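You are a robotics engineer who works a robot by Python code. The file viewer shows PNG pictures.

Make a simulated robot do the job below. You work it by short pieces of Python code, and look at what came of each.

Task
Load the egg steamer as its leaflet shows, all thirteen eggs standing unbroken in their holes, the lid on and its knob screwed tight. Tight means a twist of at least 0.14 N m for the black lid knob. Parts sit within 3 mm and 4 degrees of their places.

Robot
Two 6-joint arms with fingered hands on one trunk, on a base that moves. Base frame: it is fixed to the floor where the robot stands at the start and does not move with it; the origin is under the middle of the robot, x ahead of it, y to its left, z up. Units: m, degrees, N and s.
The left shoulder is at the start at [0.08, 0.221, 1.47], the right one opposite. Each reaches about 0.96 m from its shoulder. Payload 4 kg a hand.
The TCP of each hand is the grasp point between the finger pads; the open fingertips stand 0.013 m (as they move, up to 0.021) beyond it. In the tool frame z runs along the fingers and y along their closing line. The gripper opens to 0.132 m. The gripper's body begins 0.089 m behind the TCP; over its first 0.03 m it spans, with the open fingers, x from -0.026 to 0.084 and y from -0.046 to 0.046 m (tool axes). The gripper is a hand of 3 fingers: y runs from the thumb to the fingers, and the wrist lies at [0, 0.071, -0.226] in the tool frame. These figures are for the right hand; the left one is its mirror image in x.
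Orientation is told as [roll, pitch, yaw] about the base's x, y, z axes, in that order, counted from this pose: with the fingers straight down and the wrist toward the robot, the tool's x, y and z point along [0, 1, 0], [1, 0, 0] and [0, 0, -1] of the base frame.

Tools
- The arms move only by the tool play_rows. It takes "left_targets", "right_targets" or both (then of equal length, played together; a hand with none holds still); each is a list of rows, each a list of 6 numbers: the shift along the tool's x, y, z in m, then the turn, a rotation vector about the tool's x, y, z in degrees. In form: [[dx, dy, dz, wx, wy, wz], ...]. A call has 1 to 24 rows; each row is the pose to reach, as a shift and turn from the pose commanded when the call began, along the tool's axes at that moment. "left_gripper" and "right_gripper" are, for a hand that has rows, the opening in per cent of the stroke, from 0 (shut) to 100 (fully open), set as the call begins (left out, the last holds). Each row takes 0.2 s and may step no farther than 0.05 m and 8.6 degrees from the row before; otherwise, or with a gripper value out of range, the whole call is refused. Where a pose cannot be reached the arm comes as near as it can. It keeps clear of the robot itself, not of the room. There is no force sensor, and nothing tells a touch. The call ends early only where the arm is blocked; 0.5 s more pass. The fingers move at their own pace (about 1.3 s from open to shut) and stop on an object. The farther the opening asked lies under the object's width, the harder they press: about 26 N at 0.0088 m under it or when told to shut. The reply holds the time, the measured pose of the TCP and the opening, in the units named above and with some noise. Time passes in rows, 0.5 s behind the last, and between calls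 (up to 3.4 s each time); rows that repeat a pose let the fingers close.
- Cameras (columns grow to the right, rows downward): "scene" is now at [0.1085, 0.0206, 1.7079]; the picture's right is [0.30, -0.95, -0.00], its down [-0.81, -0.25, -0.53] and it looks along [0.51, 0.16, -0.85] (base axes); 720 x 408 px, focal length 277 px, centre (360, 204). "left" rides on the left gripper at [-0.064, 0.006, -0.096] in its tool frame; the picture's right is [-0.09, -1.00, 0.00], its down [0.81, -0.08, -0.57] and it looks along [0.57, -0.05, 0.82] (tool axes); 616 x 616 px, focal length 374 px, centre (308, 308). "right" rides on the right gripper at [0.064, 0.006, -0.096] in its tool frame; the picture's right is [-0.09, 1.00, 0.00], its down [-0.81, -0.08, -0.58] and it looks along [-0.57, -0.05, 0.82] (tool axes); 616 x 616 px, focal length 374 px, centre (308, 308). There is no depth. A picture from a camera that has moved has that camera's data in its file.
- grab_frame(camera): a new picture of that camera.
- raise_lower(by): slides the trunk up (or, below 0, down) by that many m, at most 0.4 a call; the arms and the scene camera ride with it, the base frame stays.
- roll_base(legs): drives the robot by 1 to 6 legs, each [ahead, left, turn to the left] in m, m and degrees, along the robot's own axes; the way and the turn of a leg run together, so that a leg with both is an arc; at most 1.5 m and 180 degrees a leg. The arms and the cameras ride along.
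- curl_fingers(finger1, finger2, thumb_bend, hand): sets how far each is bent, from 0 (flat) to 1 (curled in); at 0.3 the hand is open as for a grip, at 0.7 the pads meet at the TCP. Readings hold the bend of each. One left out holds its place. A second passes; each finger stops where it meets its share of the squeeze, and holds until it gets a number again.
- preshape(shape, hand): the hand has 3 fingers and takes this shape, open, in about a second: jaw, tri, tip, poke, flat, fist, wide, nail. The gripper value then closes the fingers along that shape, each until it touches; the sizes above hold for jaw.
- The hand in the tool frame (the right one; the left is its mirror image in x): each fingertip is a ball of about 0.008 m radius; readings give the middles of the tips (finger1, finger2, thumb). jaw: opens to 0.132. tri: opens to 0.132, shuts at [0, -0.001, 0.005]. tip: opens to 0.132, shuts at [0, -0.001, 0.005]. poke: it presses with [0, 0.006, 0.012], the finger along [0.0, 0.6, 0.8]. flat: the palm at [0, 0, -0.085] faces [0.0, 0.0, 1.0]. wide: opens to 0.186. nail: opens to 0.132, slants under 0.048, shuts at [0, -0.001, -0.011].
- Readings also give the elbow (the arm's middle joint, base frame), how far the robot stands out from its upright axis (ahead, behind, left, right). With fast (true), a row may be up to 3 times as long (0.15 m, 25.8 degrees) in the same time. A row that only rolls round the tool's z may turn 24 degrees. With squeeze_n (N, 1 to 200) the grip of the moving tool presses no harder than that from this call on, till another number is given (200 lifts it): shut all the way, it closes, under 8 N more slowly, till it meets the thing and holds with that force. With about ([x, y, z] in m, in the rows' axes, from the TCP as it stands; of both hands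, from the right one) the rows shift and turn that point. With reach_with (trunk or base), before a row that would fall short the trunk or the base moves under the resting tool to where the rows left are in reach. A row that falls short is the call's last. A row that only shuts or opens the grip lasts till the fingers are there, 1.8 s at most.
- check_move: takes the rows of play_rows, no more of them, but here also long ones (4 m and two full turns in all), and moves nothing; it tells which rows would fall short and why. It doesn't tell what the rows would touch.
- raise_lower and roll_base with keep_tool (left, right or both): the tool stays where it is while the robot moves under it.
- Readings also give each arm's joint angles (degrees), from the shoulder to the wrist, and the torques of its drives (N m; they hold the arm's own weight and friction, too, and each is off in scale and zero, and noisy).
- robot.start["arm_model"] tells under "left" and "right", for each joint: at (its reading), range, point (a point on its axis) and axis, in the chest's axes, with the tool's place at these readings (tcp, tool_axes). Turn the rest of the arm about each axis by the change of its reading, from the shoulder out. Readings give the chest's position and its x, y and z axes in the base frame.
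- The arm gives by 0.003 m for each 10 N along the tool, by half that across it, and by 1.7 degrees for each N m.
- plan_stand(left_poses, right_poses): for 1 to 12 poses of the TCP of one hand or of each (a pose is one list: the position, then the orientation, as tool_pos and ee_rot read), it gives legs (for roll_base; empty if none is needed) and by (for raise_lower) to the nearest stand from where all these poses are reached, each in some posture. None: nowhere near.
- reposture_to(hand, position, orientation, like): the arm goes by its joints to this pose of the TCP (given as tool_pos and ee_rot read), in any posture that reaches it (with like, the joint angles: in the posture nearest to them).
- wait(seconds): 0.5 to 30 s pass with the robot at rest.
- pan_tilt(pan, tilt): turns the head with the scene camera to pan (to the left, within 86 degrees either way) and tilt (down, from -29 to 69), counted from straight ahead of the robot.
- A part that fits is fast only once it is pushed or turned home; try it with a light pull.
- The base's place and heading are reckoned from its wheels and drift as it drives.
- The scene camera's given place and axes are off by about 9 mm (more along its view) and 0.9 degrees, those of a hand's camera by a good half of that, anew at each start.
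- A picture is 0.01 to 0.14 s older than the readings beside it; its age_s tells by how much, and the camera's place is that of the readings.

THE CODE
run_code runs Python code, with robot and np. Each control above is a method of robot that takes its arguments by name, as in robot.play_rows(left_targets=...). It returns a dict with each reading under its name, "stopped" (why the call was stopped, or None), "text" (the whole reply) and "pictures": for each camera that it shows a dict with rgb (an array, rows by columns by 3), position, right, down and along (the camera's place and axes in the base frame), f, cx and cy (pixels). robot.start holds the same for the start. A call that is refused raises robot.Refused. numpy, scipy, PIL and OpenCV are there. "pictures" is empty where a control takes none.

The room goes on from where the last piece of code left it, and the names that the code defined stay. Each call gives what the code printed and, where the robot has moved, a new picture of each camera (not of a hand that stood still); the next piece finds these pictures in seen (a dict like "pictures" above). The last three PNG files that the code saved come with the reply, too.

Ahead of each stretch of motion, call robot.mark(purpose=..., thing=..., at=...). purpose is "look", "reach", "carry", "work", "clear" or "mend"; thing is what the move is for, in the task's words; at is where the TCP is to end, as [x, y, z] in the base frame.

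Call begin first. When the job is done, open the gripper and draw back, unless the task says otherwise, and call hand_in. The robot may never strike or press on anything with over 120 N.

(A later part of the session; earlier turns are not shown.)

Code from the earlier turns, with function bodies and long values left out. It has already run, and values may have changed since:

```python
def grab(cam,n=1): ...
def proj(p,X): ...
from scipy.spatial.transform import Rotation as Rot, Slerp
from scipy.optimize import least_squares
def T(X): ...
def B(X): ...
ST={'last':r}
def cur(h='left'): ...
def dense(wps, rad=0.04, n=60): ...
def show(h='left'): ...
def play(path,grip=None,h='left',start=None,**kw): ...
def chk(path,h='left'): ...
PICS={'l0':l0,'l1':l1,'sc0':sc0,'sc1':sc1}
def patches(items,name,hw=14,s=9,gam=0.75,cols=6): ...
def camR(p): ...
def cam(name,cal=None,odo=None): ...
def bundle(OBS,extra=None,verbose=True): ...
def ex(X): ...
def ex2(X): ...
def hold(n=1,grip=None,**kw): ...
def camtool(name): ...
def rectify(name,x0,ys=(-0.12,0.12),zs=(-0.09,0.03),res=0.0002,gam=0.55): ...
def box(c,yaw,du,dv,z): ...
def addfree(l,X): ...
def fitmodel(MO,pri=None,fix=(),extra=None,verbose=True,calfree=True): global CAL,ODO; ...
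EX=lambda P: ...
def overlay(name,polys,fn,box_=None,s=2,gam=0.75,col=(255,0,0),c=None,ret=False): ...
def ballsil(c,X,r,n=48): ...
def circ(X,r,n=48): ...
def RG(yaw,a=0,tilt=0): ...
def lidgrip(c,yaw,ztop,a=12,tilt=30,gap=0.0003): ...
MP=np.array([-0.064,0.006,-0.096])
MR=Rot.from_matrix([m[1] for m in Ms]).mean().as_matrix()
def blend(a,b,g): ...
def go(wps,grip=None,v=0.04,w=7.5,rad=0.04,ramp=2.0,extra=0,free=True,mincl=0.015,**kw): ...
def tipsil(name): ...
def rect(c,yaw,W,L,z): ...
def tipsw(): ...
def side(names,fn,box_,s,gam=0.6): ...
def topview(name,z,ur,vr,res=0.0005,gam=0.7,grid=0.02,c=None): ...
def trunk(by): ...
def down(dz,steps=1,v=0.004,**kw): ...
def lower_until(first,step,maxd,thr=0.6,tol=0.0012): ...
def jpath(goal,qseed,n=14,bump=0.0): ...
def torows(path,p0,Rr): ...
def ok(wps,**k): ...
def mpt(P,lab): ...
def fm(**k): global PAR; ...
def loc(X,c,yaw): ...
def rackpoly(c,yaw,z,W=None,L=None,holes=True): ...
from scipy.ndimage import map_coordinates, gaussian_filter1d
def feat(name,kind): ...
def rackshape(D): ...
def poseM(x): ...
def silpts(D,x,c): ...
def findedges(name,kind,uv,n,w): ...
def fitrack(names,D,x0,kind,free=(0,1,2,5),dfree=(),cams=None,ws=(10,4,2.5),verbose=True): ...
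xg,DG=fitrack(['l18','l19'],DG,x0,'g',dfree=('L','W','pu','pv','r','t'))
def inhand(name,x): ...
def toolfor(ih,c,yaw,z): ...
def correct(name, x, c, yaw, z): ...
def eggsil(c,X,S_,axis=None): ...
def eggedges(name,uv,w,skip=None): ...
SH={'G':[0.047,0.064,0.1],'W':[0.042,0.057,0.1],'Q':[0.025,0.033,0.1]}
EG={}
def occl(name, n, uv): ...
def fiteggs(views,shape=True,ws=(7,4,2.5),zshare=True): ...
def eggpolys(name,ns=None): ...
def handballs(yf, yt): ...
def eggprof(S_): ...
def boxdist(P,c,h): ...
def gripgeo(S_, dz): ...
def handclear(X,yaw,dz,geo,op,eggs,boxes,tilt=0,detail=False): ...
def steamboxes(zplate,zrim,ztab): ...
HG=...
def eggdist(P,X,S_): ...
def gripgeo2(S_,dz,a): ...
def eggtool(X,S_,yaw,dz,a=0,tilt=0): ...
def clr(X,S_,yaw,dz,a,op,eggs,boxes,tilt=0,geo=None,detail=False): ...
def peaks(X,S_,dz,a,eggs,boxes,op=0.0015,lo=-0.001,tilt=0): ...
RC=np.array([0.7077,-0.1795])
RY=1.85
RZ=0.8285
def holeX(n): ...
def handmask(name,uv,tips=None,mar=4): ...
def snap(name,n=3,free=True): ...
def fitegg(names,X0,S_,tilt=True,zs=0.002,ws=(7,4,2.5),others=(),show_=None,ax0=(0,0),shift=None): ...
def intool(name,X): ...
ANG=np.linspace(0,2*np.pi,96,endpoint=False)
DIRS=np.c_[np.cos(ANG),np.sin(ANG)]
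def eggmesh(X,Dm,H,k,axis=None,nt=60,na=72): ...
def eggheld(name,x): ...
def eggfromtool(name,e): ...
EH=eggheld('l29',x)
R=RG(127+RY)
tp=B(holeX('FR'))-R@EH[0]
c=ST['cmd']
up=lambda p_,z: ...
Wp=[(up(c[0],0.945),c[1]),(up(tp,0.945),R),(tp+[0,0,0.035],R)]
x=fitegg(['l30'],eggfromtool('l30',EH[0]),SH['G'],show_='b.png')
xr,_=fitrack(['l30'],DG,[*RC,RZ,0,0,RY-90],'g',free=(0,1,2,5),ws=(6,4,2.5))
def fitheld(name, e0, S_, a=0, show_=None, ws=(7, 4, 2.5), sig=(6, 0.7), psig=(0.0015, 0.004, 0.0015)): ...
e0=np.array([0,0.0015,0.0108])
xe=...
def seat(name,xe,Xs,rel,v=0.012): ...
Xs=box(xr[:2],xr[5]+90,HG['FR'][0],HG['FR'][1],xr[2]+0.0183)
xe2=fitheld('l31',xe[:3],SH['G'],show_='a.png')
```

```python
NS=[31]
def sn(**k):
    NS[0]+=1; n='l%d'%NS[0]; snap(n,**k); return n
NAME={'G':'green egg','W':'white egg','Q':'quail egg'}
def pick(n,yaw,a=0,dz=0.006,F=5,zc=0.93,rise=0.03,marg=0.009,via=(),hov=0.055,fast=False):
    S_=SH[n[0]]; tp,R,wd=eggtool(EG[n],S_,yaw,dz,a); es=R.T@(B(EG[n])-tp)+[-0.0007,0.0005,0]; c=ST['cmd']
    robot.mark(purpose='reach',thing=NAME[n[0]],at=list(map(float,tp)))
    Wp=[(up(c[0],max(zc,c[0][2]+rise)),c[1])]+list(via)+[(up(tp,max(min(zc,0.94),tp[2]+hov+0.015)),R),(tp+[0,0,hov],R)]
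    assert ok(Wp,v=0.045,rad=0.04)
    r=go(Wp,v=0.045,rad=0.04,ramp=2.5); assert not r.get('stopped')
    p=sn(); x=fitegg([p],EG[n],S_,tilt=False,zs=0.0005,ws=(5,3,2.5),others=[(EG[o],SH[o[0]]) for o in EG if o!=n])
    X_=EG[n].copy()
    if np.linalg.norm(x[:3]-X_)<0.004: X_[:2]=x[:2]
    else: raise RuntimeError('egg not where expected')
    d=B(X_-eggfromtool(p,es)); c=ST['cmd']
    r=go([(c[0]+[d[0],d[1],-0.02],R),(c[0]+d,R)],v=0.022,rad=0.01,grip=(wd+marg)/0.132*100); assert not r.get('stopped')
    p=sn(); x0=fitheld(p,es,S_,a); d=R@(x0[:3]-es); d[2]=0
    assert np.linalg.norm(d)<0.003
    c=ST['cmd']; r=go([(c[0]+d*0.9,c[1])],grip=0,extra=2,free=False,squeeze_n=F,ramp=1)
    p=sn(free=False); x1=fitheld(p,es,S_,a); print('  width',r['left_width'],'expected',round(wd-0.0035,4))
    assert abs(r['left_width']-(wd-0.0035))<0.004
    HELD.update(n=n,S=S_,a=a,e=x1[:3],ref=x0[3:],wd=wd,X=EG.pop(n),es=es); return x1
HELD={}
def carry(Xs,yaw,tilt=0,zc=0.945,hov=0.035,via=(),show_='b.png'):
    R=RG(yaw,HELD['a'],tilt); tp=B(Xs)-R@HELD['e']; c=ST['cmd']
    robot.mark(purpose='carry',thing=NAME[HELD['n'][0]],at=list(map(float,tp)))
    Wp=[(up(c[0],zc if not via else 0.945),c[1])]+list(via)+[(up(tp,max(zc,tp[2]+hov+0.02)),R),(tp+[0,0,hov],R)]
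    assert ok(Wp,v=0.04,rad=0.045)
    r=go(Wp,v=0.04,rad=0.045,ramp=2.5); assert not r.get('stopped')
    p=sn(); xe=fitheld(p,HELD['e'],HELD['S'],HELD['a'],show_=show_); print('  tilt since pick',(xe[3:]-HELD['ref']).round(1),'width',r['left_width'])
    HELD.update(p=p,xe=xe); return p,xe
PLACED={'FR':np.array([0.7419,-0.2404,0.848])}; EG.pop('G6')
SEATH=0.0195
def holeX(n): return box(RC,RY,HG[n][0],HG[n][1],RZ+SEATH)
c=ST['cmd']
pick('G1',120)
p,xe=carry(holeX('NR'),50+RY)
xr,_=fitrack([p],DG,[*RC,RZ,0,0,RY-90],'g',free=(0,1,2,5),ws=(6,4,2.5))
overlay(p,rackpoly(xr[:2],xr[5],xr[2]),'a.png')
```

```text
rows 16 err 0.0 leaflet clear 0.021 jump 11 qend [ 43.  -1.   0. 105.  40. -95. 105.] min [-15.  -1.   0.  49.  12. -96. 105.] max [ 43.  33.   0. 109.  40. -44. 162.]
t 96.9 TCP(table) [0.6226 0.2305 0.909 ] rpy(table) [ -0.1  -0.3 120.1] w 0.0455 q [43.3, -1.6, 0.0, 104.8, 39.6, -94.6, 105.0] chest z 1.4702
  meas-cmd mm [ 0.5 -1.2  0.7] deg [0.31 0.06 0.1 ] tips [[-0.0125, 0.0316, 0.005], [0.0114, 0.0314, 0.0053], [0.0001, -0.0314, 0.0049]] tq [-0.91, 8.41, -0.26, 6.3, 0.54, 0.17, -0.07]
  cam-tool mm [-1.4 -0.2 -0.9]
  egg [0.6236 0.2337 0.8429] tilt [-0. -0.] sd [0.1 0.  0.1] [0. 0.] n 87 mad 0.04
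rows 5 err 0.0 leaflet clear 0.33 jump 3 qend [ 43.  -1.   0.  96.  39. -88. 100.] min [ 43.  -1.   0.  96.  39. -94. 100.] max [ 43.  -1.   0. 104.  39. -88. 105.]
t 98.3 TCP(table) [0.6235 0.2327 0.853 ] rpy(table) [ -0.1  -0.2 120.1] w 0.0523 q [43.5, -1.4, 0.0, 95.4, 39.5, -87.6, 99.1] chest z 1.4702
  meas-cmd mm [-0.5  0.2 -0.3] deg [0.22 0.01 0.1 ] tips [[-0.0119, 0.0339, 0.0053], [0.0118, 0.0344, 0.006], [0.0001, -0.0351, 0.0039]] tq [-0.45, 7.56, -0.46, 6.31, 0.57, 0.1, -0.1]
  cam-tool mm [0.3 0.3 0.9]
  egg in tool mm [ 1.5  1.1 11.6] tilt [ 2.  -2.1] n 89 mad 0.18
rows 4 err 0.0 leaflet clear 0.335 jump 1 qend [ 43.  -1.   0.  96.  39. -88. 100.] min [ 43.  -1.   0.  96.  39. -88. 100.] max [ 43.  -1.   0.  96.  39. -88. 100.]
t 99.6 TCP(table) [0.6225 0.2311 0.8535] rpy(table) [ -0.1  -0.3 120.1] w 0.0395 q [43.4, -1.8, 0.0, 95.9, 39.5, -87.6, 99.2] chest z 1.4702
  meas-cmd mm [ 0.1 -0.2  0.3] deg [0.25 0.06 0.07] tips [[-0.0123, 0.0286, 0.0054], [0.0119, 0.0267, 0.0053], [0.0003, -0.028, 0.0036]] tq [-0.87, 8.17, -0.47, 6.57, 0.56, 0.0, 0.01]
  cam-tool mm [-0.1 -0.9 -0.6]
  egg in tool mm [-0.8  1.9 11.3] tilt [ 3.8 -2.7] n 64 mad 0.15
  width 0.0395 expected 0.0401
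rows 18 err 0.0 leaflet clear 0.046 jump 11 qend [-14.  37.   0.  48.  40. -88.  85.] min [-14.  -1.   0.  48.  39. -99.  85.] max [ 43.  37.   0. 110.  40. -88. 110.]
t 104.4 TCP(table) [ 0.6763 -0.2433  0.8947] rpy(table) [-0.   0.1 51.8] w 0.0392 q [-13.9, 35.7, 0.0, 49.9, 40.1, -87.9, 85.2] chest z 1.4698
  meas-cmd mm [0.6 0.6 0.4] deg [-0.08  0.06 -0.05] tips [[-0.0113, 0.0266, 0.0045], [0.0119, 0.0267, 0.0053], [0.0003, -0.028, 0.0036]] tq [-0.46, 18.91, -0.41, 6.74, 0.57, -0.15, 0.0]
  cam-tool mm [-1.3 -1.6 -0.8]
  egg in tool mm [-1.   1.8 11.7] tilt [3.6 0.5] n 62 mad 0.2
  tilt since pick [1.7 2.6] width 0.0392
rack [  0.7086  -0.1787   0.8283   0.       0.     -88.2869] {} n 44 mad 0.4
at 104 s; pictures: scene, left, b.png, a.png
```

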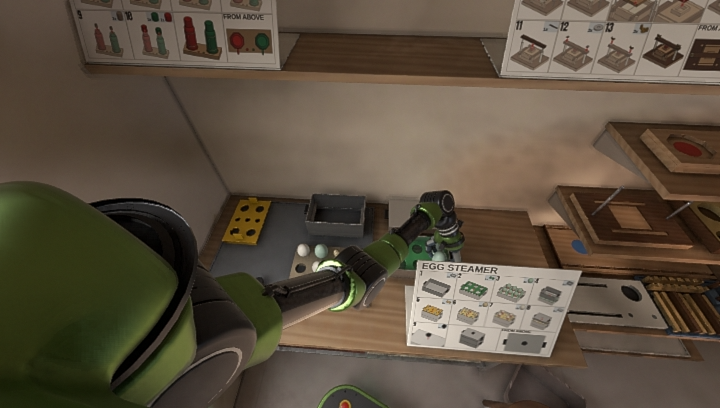

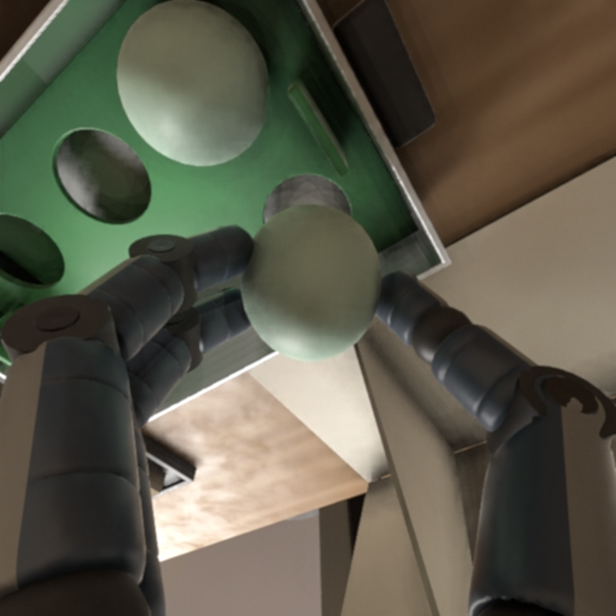

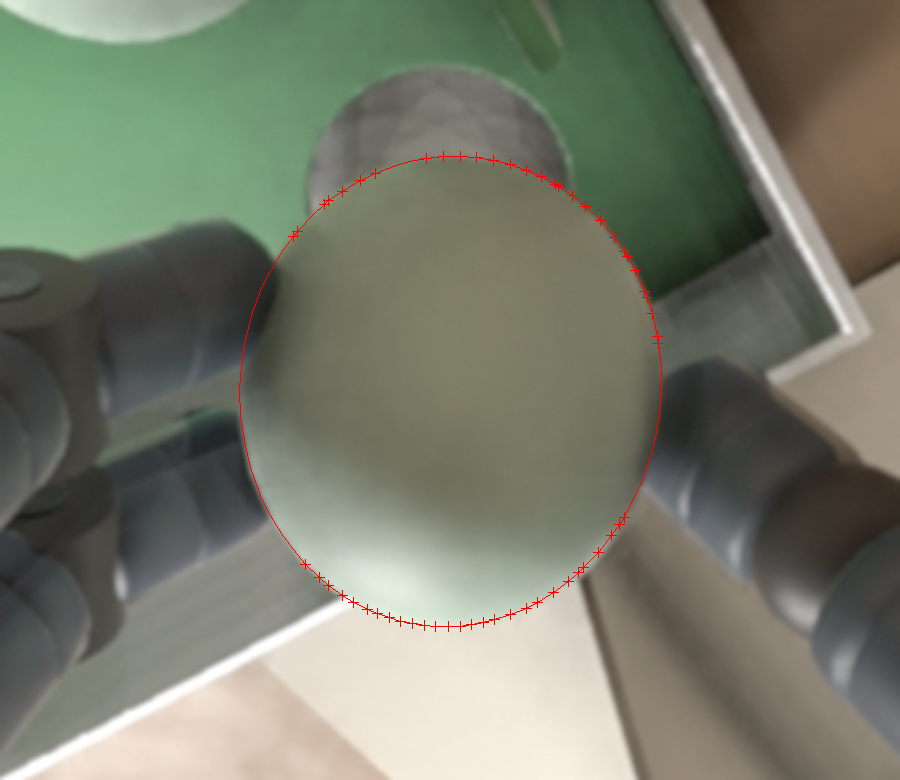

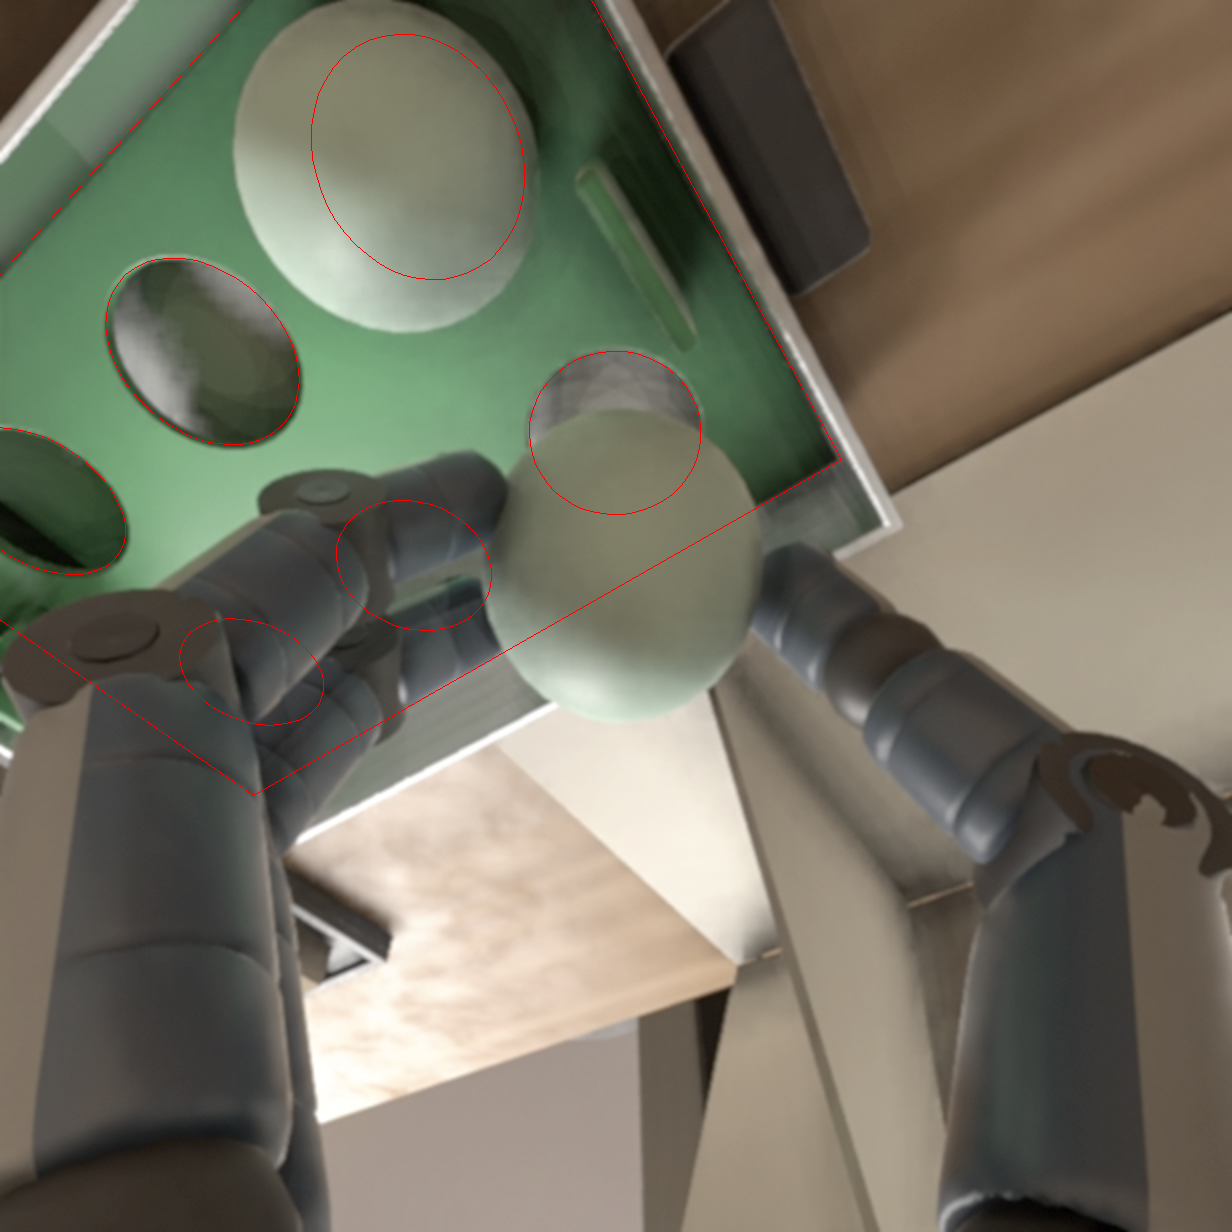

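```python
def snap(name,n=3,free=True):
    robot.grab_frame(camera='left')      # the first frame may still show the arm settling
    p=grab('left',n); R=camR(p)@MR.T; pc=(np.array(p['position'])-R@MP,R)
    est=blend(pc,cur(),0.35)
    if free: est=blend(est,ST['cmd'],0.35)
    p['raw']=(p['position'],camR(p)); p['tool']=est; Rc=est[1]@MR
    p['position']=est[0]+est[1]@MP; p['right'],p['down'],p['along']=Rc.T; p['tips']=ST['last']['left_fingertips']
    PICS[name]=p; return p
def seat(Xs,fixt=0.0,op=0.0035,v=0.012,back=0.0006,show_='a.png'):
    name,xe=HELD['p'],HELD['xe']; d=Xs-eggfromtool(name,xe[:3]); print('  to seat mm',(d*1000).round(1)); c=ST['cmd']
    assert np.hypot(d[0],d[1])<0.005
    R=c[1]@Rot.from_euler('x',-fixt,degrees=True).as_matrix(); p0=c[0]+(c[1]-R)@xe[:3]
    r=go([(p0+B([d[0],d[1],-0.008]),R),(p0+B(d),R)],v=v,rad=0.006,free=False,mincl=0.012); assert not r.get('stopped')
    robot.mark(purpose='clear',thing=NAME[HELD['n'][0]],at=list(map(float,ST['cmd'][0]+[0,0,0.07])))
    c=ST['cmd']; r=go([(c[0]+c[1]@[0,-back,0],c[1])],grip=(HELD['wd']+op)/0.132*100,free=False,ramp=1,mincl=0.012)
    p=sn(); x2=fitheld(p,xe[:3],HELD['S'],HELD['a'],show_=show_); X_=eggfromtool(p,x2[:3])
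    print('  stands at',X_,'aim',Xs,'lean',round(x2[3]-fixt,1)); return X_
p=sn(); xe=fitheld(p,HELD['e'],HELD['S'],0); HELD.update(p=p,xe=xe)
def rackhole(p,h,D=None):
    xr,_=fitrack([p],DG,[*RC,RZ,0,0,RY-90],'g',free=(0,1),ws=(5,3,2.5))
    assert np.linalg.norm(xr[:2]-RC)<0.003
    return box(xr[:2],RY,HG[h][0],HG[h][1],RZ+SEATH)
PLACED['NR']=seat(rackhole(p,'NR'),fixt=2.0)
```

```text
egg in tool mm [-1.   1.9 11.6] tilt [3.2 0.6] n 64 mad 0.2
rack [  0.7084  -0.1789   0.8285   0.       0.     -88.15  ] {} n 47 mad 0.49
  to seat mm [  0.7   1.1 -34.7]
rows 5 err 0.0 leaflet clear 0.031 jump 3 qend [-15.  39.   0.  39.  39. -82.  81.] min [-15.  36.   0.  39.  38. -87.  81.] max [-14.  39.   0.  49.  39. -82.  85.]
t 106.0 TCP(table) [ 0.6769 -0.2439  0.8613] rpy(table) [-0.1 -2.  51.8] w 0.0392 q [-14.7, 37.5, 0.0, 41.4, 38.5, -82.0, 81.8] chest z 1.4698
  meas-cmd mm [ 0.6 -0.9  1.7] deg [-0.04 -0.09 -0.04] tips [[-0.0113, 0.0266, 0.0045], [0.0119, 0.0267, 0.0053], [0.0003, -0.028, 0.0036]] tq [-0.42, 18.77, -0.45, 6.26, 0.59, -0.1, -0.06]
rows 2 err 0.0 leaflet clear 0.031 jump 2 qend [-15.  39.   0.  39.  39. -82.  81.] min [-15.  39.   0.  39.  39. -82.  81.] max [-15.  39.   0.  39.  39. -82.  81.]
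t 107.2 TCP(table) [ 0.6749 -0.2441  0.8607] rpy(table) [-0.1 -2.  51.8] w 0.0464 q [-14.7, 37.6, 0.0, 41.1, 38.5, -81.9, 81.7] chest z 1.4698
  meas-cmd mm [-1.1 -0.6  1.1] deg [-0.04 -0.09 -0.04] tips [[-0.0126, 0.0317, 0.0061], [0.0125, 0.0311, 0.0057], [-0.0002, -0.0325, 0.0039]] tq [-0.87, 19.18, -0.31, 5.79, 0.54, -0.08, -0.06]
  egg in tool mm [-2.   2.3 13.6] tilt [0.4 0.2] n 79 mad 0.15
  stands at [ 0.6786 -0.2428  0.8469] aim [ 0.6783 -0.2423  0.848 ] lean -1.6
at 107 s; pictures: scene, left, a.png
```

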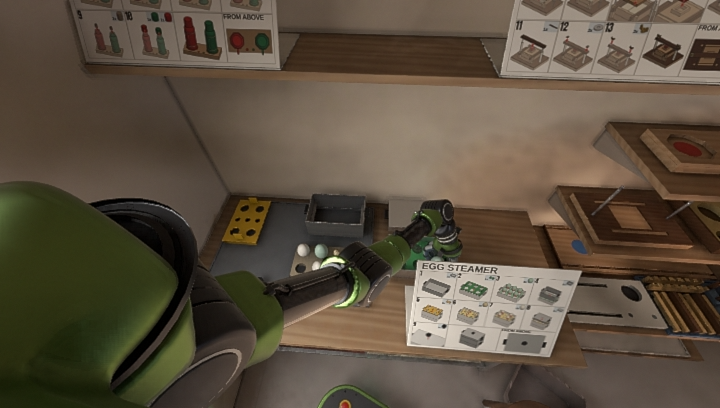

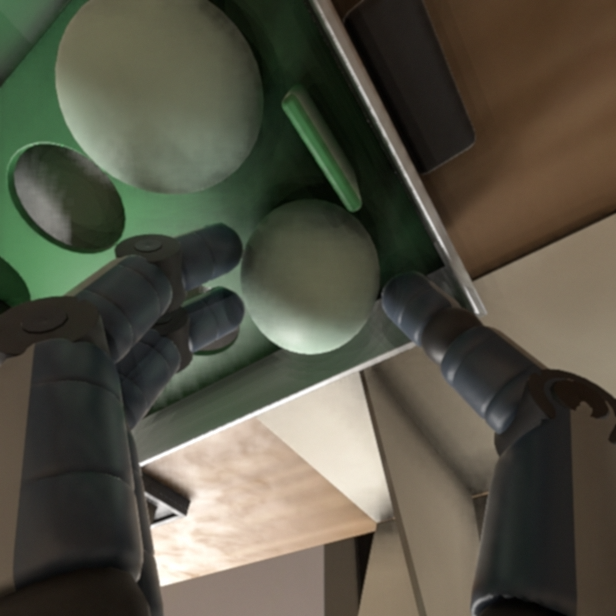

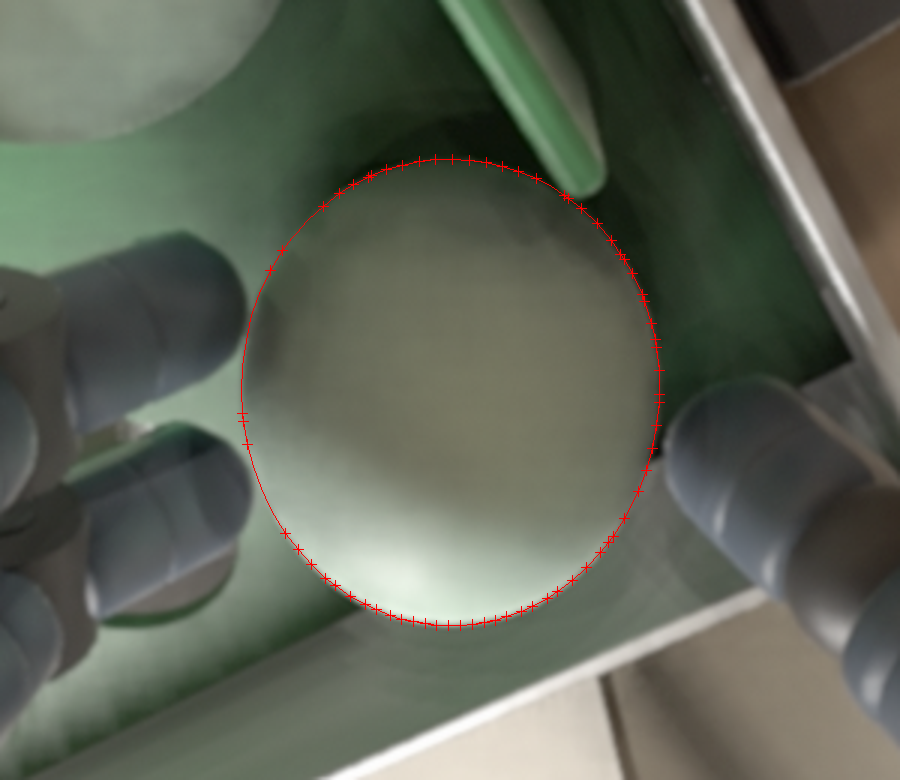

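```python
GAM=[1.0]
def eggedges(name,uv,w,skip=None):
    f=PICS[name]['f32']; s=np.arange(-w-3,w+3.01,0.125); xy=uv[:,None,:]+s[None,:,None]*DIRS[:,None,:]-0.5
    tg=np.c_[-DIRS[:,1],DIRS[:,0]][:,None,:]
    pr=sum(np.stack([map_coordinates(f[...,i],[(xy+t*tg)[...,1],(xy+t*tg)[...,0]],order=1,mode='nearest') for i in range(3)],-1) for t in(-1.5,0,1.5))/3
    g0=np.linalg.norm(gaussian_filter1d(pr,6,axis=1,order=1),axis=2)*2; k=g0[:,24:-24].argmax(1)+24; i=np.arange(len(uv))
    good=(g0[i,k]>1.2)&(k>24)&(k<len(s)-25)&(uv.min(1)>3)&(uv.max(1)<613)
    if GAM[0]!=1:
        g=np.linalg.norm(gaussian_filter1d((pr/255)**GAM[0],6,axis=1,order=1),axis=2); m=abs(np.arange(len(s))[None]-k[:,None])<=14; k=(g*m).argmax(1)
    return (uv*DIRS).sum(1)+s[k],good
def lean(name,X0,S_,others=(),ws=(4,2.5),hand=True):
    # lean of an egg across the line of sight, and its place
    c=cam(name); los=X0-c['position']; h_=np.r_[los[:2],0]/np.linalg.norm(los[:2]); M0=eggmesh(np.zeros(3),*S_,nt=44,na=60)
    def sil(y):
        uv=proj(c,M0@Rot.from_rotvec(h_*np.radians(y[3])).as_matrix().T+y[:3]); d=uv@DIRS.T; return uv[d.argmax(0)],d.max(0)
    x=np.r_[X0,0.0]
    for w in ws:
        uv,_=sil(x); h,g=eggedges(name,uv,w)
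        if hand and 'tips' in PICS[name]: g&=~handmask(name,uv)
        for o,so in others:
            if np.linalg.norm(o-c['position'])<np.linalg.norm(los) and (o-c['position'])@c['along']>0.05: g&=~((uv@DIRS.T)<eggsil(c,o,so)[1]+3).all(1)
        if g.sum()<40: return None
        s=least_squares(lambda y: np.r_[(sil(y)[1]-h)[g],(y[:3]-X0)/0.004*0.4,y[3]/10*0.4],x,x_scale=[.001]*3+[2],loss='cauchy',f_scale=0.5,max_nfev=10); x=s.x
    sd=0.5*np.sqrt(np.diag(np.linalg.inv(s.jac.T@s.jac)))[3]
    return x,sd,h_,int(g.sum()),np.degrees(np.arctan2(np.linalg.norm(los[:2]),-los[2]))
EG0=dict(EG); EG0['G1']=HELD['X']; EG0['G6']=np.array([0.5583,0.231,0.8425])
tests=[('l27','G6'),('l27','W2'),('l27','W3'),('l28','G6'),('l32','G1'),('l32','W2'),('l32','W3'),('l33','G1'),('l33','W2'),('l18','G1'),('l18','W1'),('l18','W2'),('l18','G2'),('l19','W1'),('l21','W1'),('l1','G5'),('l1','G1')]
for gm in (1.0,1.6,2.2):
    GAM[0]=gm; out=[]
    for p_,n in tests:
        z=lean(p_,EG0[n],SH[n[0]],[(EG0[o],SH[o[0]]) for o in EG0 if o!=n and not(p_ in('l32','l33') and o=='G6')])
        if z: out.append((round(z[0][3],1),round(z[1],1),round(z[4])))
    print(gm,[tuple(map(float,o)) for o in out],'mean',np.mean([o[0] for o in out]).round(2),'sd',np.std([o[0] for o in out]).round(2))
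    print('   NR',[np.round(lean(p_,X_,SH['G'])[0][3],1) for p_,X_ in (('l37',PLACED['NR']),('l31',PLACED['FR']))])
```

```text
1.0 [(2.7, 0.9, 21.0), (-1.1, 0.6, 32.0), (0.2, 1.1, 34.0), (1.3, 0.4, 32.0), (0.2, 0.6, 22.0), (-27.5, 3.0, 36.0), (0.1, 0.7, 44.0), (2.2, 0.4, 33.0), (1.3, 0.6, 46.0), (0.2, 0.8, 43.0), (2.4, 1.1, 53.0), (-0.1, 0.7, 52.0), (0.2, 0.7, 60.0), (0.2, 0.7, 56.0), (-1.3, 0.7, 24.0), (5.9, 1.7, 6.0)] mean -0.82 sd 7.09
   NR [np.float64(-1.7), np.float64(1.1)]
1.6 [(2.1, 0.9, 21.0), (-1.3, 0.6, 32.0), (-0.3, 1.0, 34.0), (1.1, 0.4, 32.0), (0.0, 0.6, 22.0), (-2.8, 1.7, 36.0), (-0.2, 0.7, 44.0), (1.8, 0.4, 33.0), (0.9, 0.5, 46.0), (0.1, 0.8, 43.0), (1.6, 1.1, 53.0), (-0.3, 0.6, 52.0), (0.2, 0.7, 60.0), (-0.0, 0.6, 56.0), (-1.3, 0.7, 24.0), (5.3, 1.8, 6.0)] mean 0.43 sd 1.75
   NR [np.float64(-2.0), np.float64(1.0)]
2.2 [(1.1, 0.8, 21.0), (-1.5, 0.6, 32.0), (-0.7, 1.0, 34.0), (0.8, 0.4, 32.0), (0.0, 0.6, 22.0), (-3.2, 1.7, 36.0), (-0.2, 0.7, 44.0), (1.4, 0.4, 33.0), (0.7, 0.5, 46.0), (-0.3, 0.8, 43.0), (1.3, 1.1, 53.0), (-0.5, 0.6, 52.0), (0.4, 0.6, 60.0), (-0.0, 0.6, 56.0), (-1.3, 0.7, 24.0), (4.8, 2.2, 6.0)] mean 0.17 sd 1.65
   NR [np.float64(-2.1), np.float64(0.9)]
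at 107 s; pictures: none, as the robot has not moved
```

```python
GAM[0]=2.2; SEATH=0.0177
def checkplaced(p,S=None):
    for h,X_ in PLACED.items():
        S_=SH['G'] if len(h)==2 else SH[h[0]]; c=cam(p); u,v=proj(c,X_)
        if (X_-c['position'])@c['along']>0.06 and 40<u<576 and 40<v<576:
            oth=[(o,SH['G'] if len(k)==2 else SH[k[0]]) for k,o in PLACED.items() if k!=h]
            if HELD.get('p')==p: oth.append((eggfromtool(p,HELD['xe'][:3]),HELD['S']))
            z=lean(p,X_,S_,oth)
            if z and z[1]<1.6: print('   ',h,'lean',z[0][3].round(1),'+-',z[1].round(1),'about',z[2][:2].round(2),'at',z[0][:3])
pick('G5',138)
p,xe=carry(holeX('FM'),118+RY); checkplaced(p)
fx=float(np.clip(0.7*(xe[3]-0.8),-3,3)); print('fix',fx)
PLACED['FM']=seat(rackhole(p,'FM'),fixt=fx,op=0.0045); checkplaced('l%d'%NS[0])
```

```text
rows 16 err 0.0 leaflet clear 0.022 jump 13 qend [ 19. -17.   0. 120.  25. -72. 140.] min [-15. -17.   0.  42.  25. -93.  83.] max [ 19.  38.   0. 122.  38. -72. 140.]
t 111.6 TCP(table) [0.5608 0.0974 0.9077] rpy(table) [  0.2   0.  138. ] w 0.0469 q [19.6, -17.4, 0.0, 119.5, 26.0, -71.2, 138.7] chest z 1.4691
  meas-cmd mm [-1.5 -0.6 -0.6] deg [-0.15  0.13  0.  ] tips [[-0.0126, 0.0317, 0.0061], [0.0125, 0.0311, 0.0057], [-0.0002, -0.0325, 0.0039]] tq [-0.95, 3.57, -0.34, 6.5, 0.27, 0.41, 0.0]
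  egg [0.563  0.0993 0.8417] tilt [-0.  0.] sd [0.  0.1 0.1] [0. 0.] n 90 mad 0.11
rows 5 err 0.0 leaflet clear 0.19 jump 3 qend [ 19. -17.   0. 110.  27. -63. 135.] min [ 19. -17.   0. 110.  25. -71. 135.] max [ 19. -17.   0. 119.  27. -63. 139.]
t 113.0 TCP(table) [0.5639 0.0966 0.8534] rpy(table) [  0.2  -0.1 138. ] w 0.0522 q [19.6, -17.1, 0.0, 110.1, 27.8, -63.0, 134.3] chest z 1.4691
  meas-cmd mm [-0.2 -1.5  0.5] deg [-0.08  0.21  0.  ] tips [[-0.0123, 0.0343, 0.0055], [0.0123, 0.0337, 0.0043], [0.0, -0.0352, 0.0041]] tq [-1.23, 3.52, -0.35, 6.66, 0.41, 0.39, -0.07]
  egg in tool mm [-1.   2.1 11.3] tilt [ 0.1 -0.5] n 88 mad 0.15
rows 4 err 0.0 leaflet clear 0.194 jump 1 qend [ 19. -17.   0. 110.  27. -64. 135.] min [ 19. -17.   0. 110.  27. -64. 135.] max [ 19. -17.   0. 110.  27. -64. 135.]
t 114.7 TCP(table) [0.5641 0.0971 0.8531] rpy(table) [  0.2   0.  138. ] w 0.0404 q [19.7, -17.1, 0.0, 110.0, 27.9, -63.0, 134.1] chest z 1.4691
  meas-cmd mm [ 0.3 -1.2  0.1] deg [-0.13  0.08  0.  ] tips [[-0.0113, 0.0279, 0.0044], [0.0122, 0.0277, 0.0049], [-0.0001, -0.0282, 0.004]] tq [0.04, 3.58, -0.43, 6.62, 0.06, 0.38, -0.15]
  egg in tool mm [-0.7  2.3 10.6] tilt [-0.   0.1] n 65 mad 0.16
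  width 0.0404 expected 0.0401
rows 14 err 0.0 leaflet clear 0.062 jump 9 qend [ -9.  26.   0.  66.  22. -58. 145.] min [ -9. -17.   0.  66.  19. -77. 136.] max [ 19.  26.   0. 122.  27. -58. 151.]
t 118.3 TCP(table) [ 0.7397 -0.1801  0.8915] rpy(table) [ -0.3   0.1 120.1] w 0.0398 q [-8.9, 25.0, 0.0, 66.9, 21.8, -57.2, 144.6] chest z 1.4687
  meas-cmd mm [-0.7  0.7 -0.3] deg [ 0.06 -0.31  0.25] tips [[-0.0113, 0.0279, 0.0044], [0.0125, 0.0278, 0.0053], [-0.0001, -0.0282, 0.004]] tq [-0.68, 16.47, -0.4, 7.53, 0.4, 0.41, -0.04]
  egg in tool mm [-1.5  2.4 10.9] tilt [ 0.8 -0.3] n 66 mad 0.17
  tilt since pick [0.7 0.2] width 0.0398
    FR lean -0.0 +- 0.7 about [-0.45 -0.89] at [ 0.7419 -0.2406  0.8474]
    NR lean -2.9 +- 0.5 about [-0.74 -0.67] at [ 0.6779 -0.2427  0.8482]
fix 0.005329466707787344
rack [  0.7076  -0.1793   0.8285   0.       0.     -88.15  ] {} n 67 mad 0.25
  to seat mm [ -0.4  -0.7 -34.6]
rows 5 err 0.0 leaflet clear 0.05 jump 2 qend [ -9.  27.   0.  59.  23. -52. 142.] min [ -9.  26.   0.  59.  22. -57. 142.] max [ -9.  27.   0.  66.  23. -52. 145.]
t 119.7 TCP(table) [ 0.7408 -0.1813  0.8589] rpy(table) [ -0.3   0.2 120.1] w 0.0399 q [-9.0, 25.8, 0.0, 60.1, 23.4, -51.7, 141.8] chest z 1.4687
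  meas-cmd mm [ 1.  -0.   1.8] deg [-0.04 -0.29  0.19] tips [[-0.0113, 0.0279, 0.0044], [0.0125, 0.0278, 0.0053], [-0.0001, -0.0282, 0.004]] tq [-0.1, 16.42, -0.36, 5.98, 0.25, 0.31, -0.1]
rows 2 err 0.0 leaflet clear 0.05 jump 1 qend [ -9.  27.   0.  59.  23. -52. 142.] min [ -9.  27.   0.  59.  23. -52. 142.] max [ -9.  27.   0.  59.  23. -52. 142.]
t 120.8 TCP(table) [ 0.7398 -0.1793  0.8575] rpy(table) [ -0.3   0.2 120.1] w 0.0474 q [-9.0, 25.8, 0.0, 59.9, 23.5, -51.5, 141.7] chest z 1.4687
  meas-cmd mm [-0.3  2.6  0.4] deg [-0.04 -0.29  0.19] tips [[-0.012, 0.0323, 0.0048], [0.0131, 0.0301, 0.0046], [-0.0004, -0.0318, 0.0039]] tq [-0.8, 16.35, -0.33, 6.89, 0.36, 0.37, -0.06]
  egg in tool mm [-1.6  2.  10.4] tilt [-0.1 -1.1] n 71 mad 0.08
  stands at [ 0.7395 -0.1779  0.8475] aim [ 0.7398 -0.1782  0.8462] lean -0.1
    FR lean 0.8 +- 0.6 about [-0.44 -0.9 ] at [ 0.7416 -0.24    0.8473]
    NR lean -2.4 +- 0.4 about [-0.74 -0.68] at [ 0.6777 -0.242   0.8481]
    FM lean 0.1 +- 0.4 about [-0.8 -0.6] at [ 0.7397 -0.1776  0.8481]
at 121 s; pictures: scene, left, b.png, a.png
```

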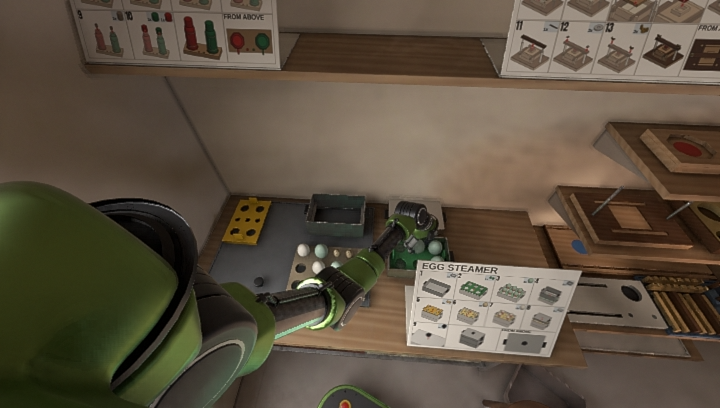

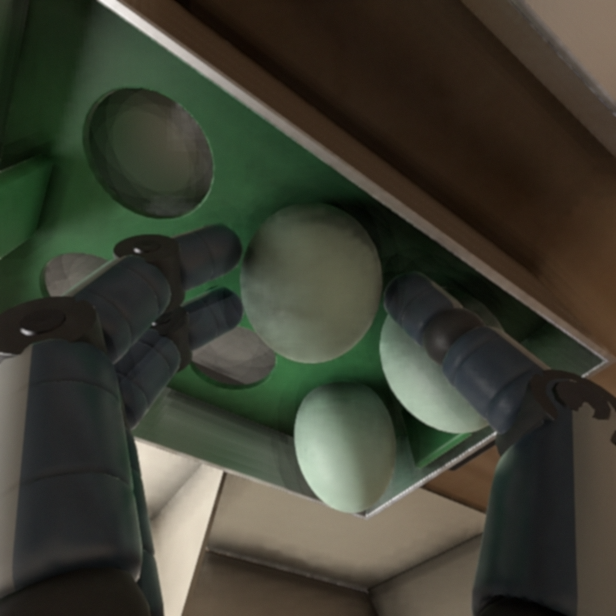

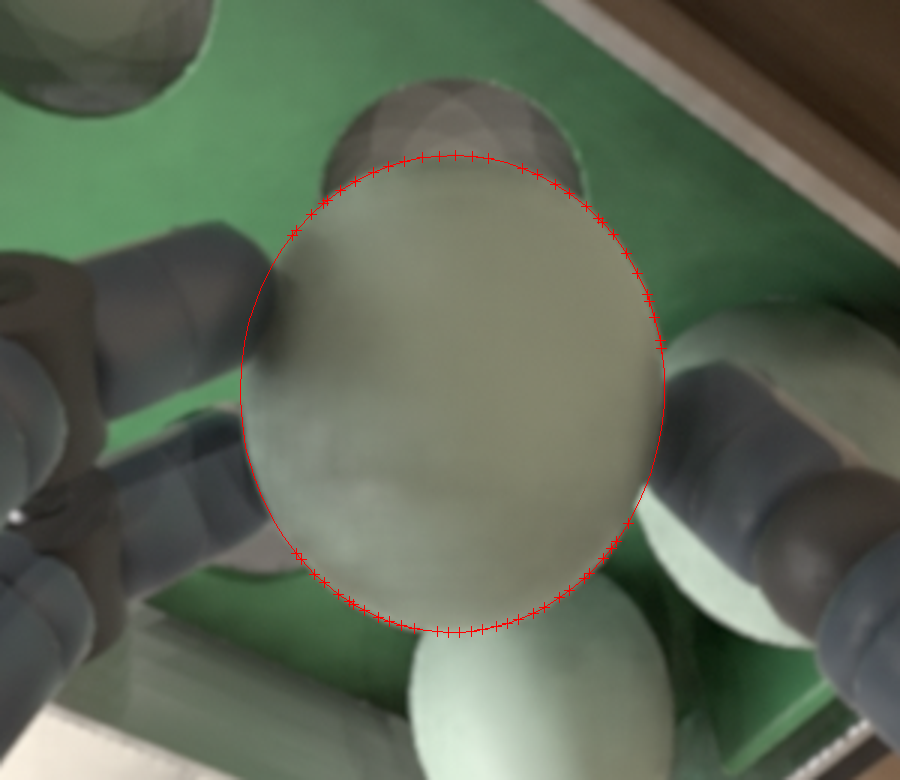

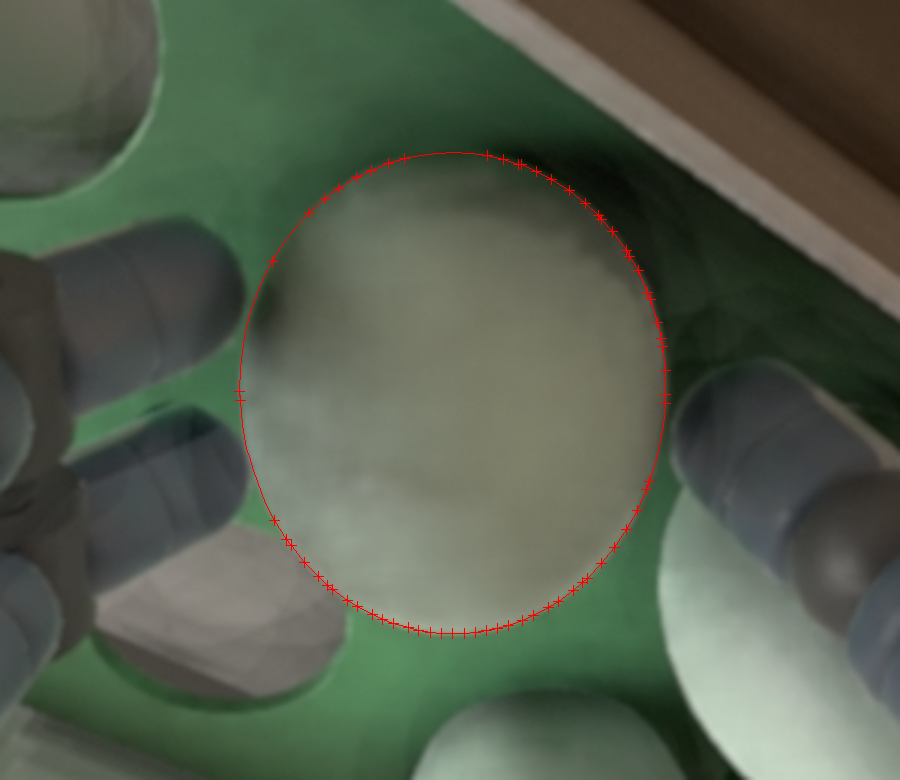

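```python
def Rw(w): return Rot.from_rotvec(np.radians(B(np.r_[w,0]))).as_matrix()
Xn=np.array([0.678,-0.2424,0.8478]); om=np.array([3.4,0.3])
tp,R,wd=eggtool(Xn,SH['G'],50+RY,0.006); es=R.T@(B(Xn)-tp)+[-0.0007,0.0005,0]
R1=Rw(om/2)@R; tp1=B(Xn)-R1@es
robot.mark(purpose='mend',thing='green egg',at=list(map(float,tp1)))
c=ST['cmd']; Wp=[(up(c[0],0.912),c[1]),(up(tp1,0.912),R1),(tp1+[0,0,0.035],R1)]
assert ok(Wp,v=0.03,rad=0.02)
r=go(Wp,v=0.03,rad=0.02)
p=sn(); checkplaced(p); x=fitegg([p],Xn,SH['G'],tilt=False,zs=0.0005,ws=(4,2.5))
d=B(np.r_[(x[:2]+Xn[:2])/2,Xn[2]]-eggfromtool(p,es)); print(d); c=ST['cmd']
r=go([(c[0]+[d[0],d[1],-0.01],R1),(c[0]+d,R1)],v=0.012,rad=0.006,grip=(wd+0.0055)/0.132*100,mincl=0.012)
p=sn(); x0=fitheld(p,es,SH['G'],0,show_='a.png'); checkplaced(p)
```

```text
rows 14 err 0.0 leaflet clear 0.046 jump 7 qend [-14.  37.   0.  47.  39. -88.  86.] min [-14.  26.   0.  47.  22. -90.  86.] max [ -9.  37.   0.  69.  39. -53. 144.]
t 124.9 TCP(table) [ 0.6772 -0.2453  0.8944] rpy(table) [ 1.  -1.2 51.8] w 0.0476 q [-14.3, 36.6, 0.0, 48.5, 38.8, -88.1, 85.9] chest z 1.4687
  meas-cmd mm [ 0.7 -1.7  0.8] deg [-0.14 -0.1  -0.04] tips [[-0.012, 0.0323, 0.0048], [0.0118, 0.0319, 0.005], [0.0004, -0.0332, 0.0041]] tq [-0.49, 18.55, -0.12, 6.44, 0.53, -0.17, -0.01]
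    FR lean -0.1 +- 0.6 about [0.14 0.99] at [ 0.7432 -0.2411  0.8471]
    NR lean -2.4 +- 0.4 about [-0.83  0.56] at [ 0.6785 -0.2433  0.8461]
    FM lean -0.7 +- 0.3 about [0.03 1.  ] at [ 0.7411 -0.1789  0.8469]
  egg [ 0.6785 -0.2433  0.8461] tilt [ 0. -0.] sd [0.1 0.  0.1] [0. 0.] n 92 mad 0.34
[-0.0003  0.0003 -0.0358]
rows 5 err 0.0 leaflet clear 0.034 jump 4 qend [-14.  40.   0.  36.  39. -82.  81.] min [-14.  37.   0.  36.  39. -88.  81.] max [-14.  40.   0.  47.  39. -82.  86.]
t 126.3 TCP(table) [ 0.6773 -0.244   0.8588] rpy(table) [ 1.  -1.2 51.8] w 0.0493 q [-14.4, 39.5, 0.0, 37.0, 39.3, -81.4, 80.5] chest z 1.4687
  meas-cmd mm [ 1.  -0.3  0.8] deg [-0.14 -0.1  -0.04] tips [[-0.012, 0.0323, 0.0048], [0.0118, 0.0319, 0.005], [0.0004, -0.0332, 0.0041]] tq [-1.05, 19.85, -0.45, 5.69, 0.62, -0.04, -0.05]
  egg in tool mm [-1.1  1.7 11.2] tilt [-0.9  0.1] n 82 mad 0.1
    FR lean -0.5 +- 0.4 about [0.17 0.99] at [ 0.7425 -0.2408  0.8481]
    NR lean -2.3 +- 0.3 about [-0.83  0.56] at [ 0.6777 -0.243   0.8472]
at 126 s; pictures: scene, left, a.png
```

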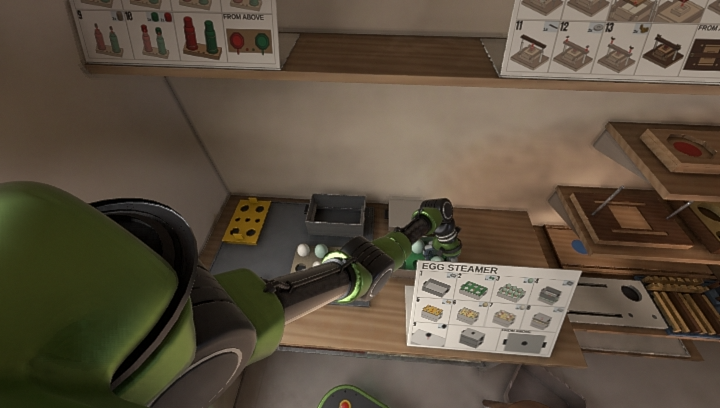

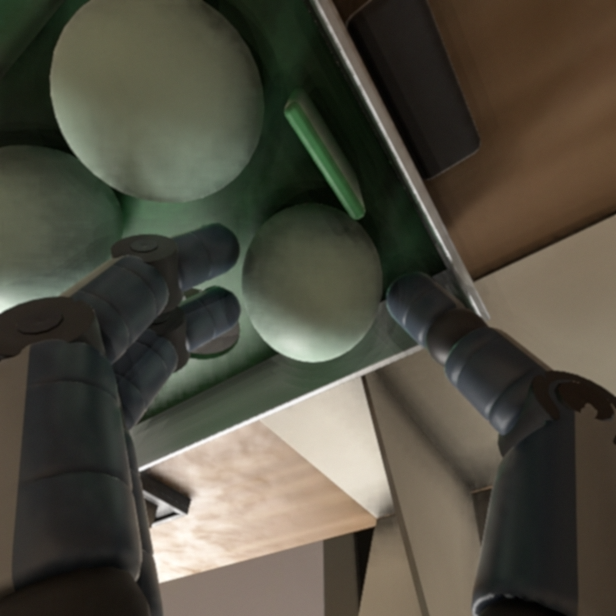

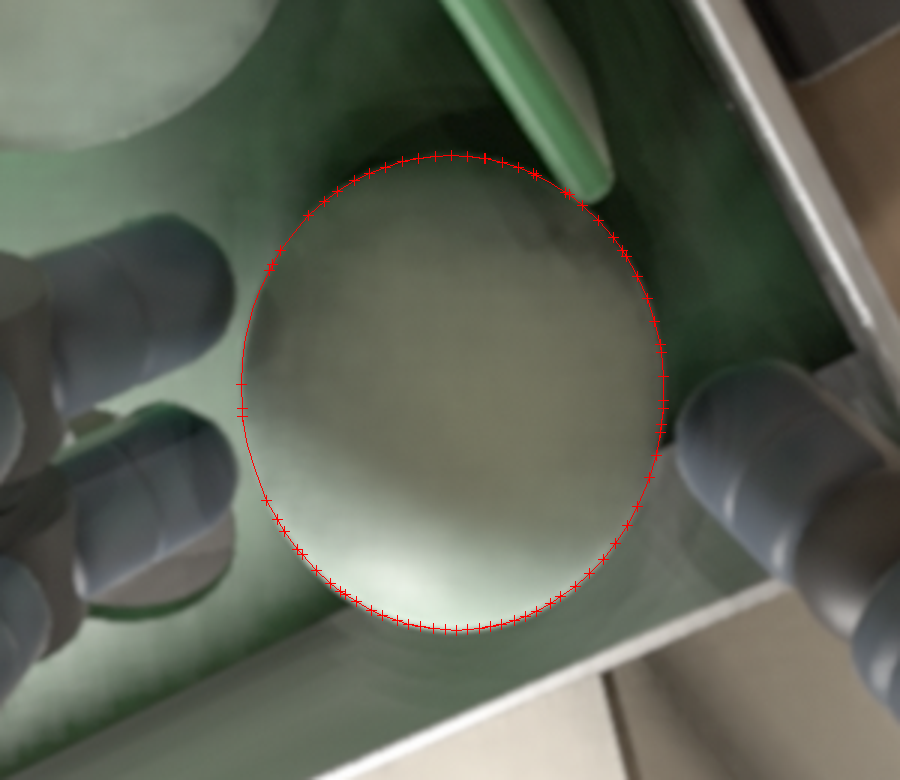

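```python
r=go([ST['cmd']],grip=0,extra=2,free=False,squeeze_n=5,ramp=1,mincl=0.012)
p=sn(free=False); x1=fitheld(p,es,SH['G'],0); checkplaced(p)
c=ST['cmd']; piv=c[0]+c[1]@x1[:3]+[0,0,-0.008]; dR=Rw(-om)
r=go([(piv+dR@(c[0]-piv)+[0,0,-0.0005],dR@c[1])],w=1.5,free=False,mincl=0.012,ramp=1)
c=ST['cmd']; r=go([(c[0]+c[1]@[0,-0.0004,0],c[1])],grip=(wd+0.0045)/0.132*100,free=False,ramp=1,mincl=0.012)
p=sn(); x2=fitheld(p,es,SH['G'],0,show_='a.png'); checkplaced(p)
```

```text
rows 4 err 0.0 leaflet clear 0.034 jump 1 qend [-14.  40.   0.  36.  39. -82.  81.] min [-14.  40.   0.  36.  39. -82.  81.] max [-14.  40.   0.  36.  39. -82.  81.]
t 127.8 TCP(table) [ 0.6772 -0.244   0.8587] rpy(table) [ 1.  -1.2 51.8] w 0.0389 q [-14.4, 39.5, 0.0, 37.1, 39.3, -81.4, 80.5] chest z 1.4687
  meas-cmd mm [ 0.6 -0.2  0.5] deg [-0.1  -0.08 -0.03] tips [[-0.0113, 0.0281, 0.0046], [0.0122, 0.0276, 0.005], [-0.0004, -0.0277, 0.0051]] tq [-0.52, 19.05, -0.33, 5.51, 0.55, -0.13, -0.06]
  egg in tool mm [-1.2  1.7 11.1] tilt [-1.2 -0.1] n 64 mad 0.1
    FR lean -0.4 +- 0.4 about [0.18 0.98] at [ 0.7421 -0.2411  0.8484]
    NR lean -1.7 +- 0.5 about [-0.82  0.57] at [ 0.6773 -0.2432  0.8473]
rows 4 err 0.0 leaflet clear 0.033 jump 1 qend [-13.  38.   0.  41.  42. -82.  79.] min [-14.  38.   0.  37.  40. -82.  79.] max [-13.  40.   0.  41.  42. -82.  80.]
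t 129.1 TCP(table) [ 0.6765 -0.2426  0.8586] rpy(table) [-1.2  1.1 51.8] w 0.0389 q [-13.3, 36.8, 0.0, 41.4, 41.7, -82.1, 79.0] chest z 1.4687
  meas-cmd mm [-0.  -0.1  0.9] deg [ 0.13 -0.09 -0.03] tips [[-0.0124, 0.0266, 0.0052], [0.0122, 0.0276, 0.005], [-0.0004, -0.0277, 0.0051]] tq [0.11, 17.85, -0.46, 5.8, 0.43, -0.26, 0.0]
rows 2 err 0.0 leaflet clear 0.033 jump 1 qend [-13.  38.   0.  41.  42. -82.  79.] min [-13.  38.   0.  41.  42. -82.  79.] max [-13.  38.   0.  41.  42. -82.  79.]
t 130.3 TCP(table) [ 0.6764 -0.2426  0.8584] rpy(table) [-1.3  1.2 51.8] w 0.0474 q [-13.3, 36.8, 0.0, 41.3, 41.7, -82.0, 78.9] chest z 1.4687
  meas-cmd mm [0.1 0.3 0.7] deg [-0.01 -0.1  -0.03] tips [[-0.0116, 0.0322, 0.0042], [0.0118, 0.031, 0.005], [-0.0006, -0.0327, 0.0036]] tq [-0.5, 19.08, -0.46, 5.84, 0.58, -0.09, -0.05]
  egg in tool mm [-1.4  1.4 10.8] tilt [-1.8  0.5] n 80 mad 0.1
    FR lean -0.7 +- 0.5 about [0.2  0.98] at [ 0.7431 -0.2406  0.8481]
    NR lean -0.5 +- 0.3 about [-0.88  0.48] at [ 0.6785 -0.2425  0.8479]
at 130 s; pictures: scene, a.png
```

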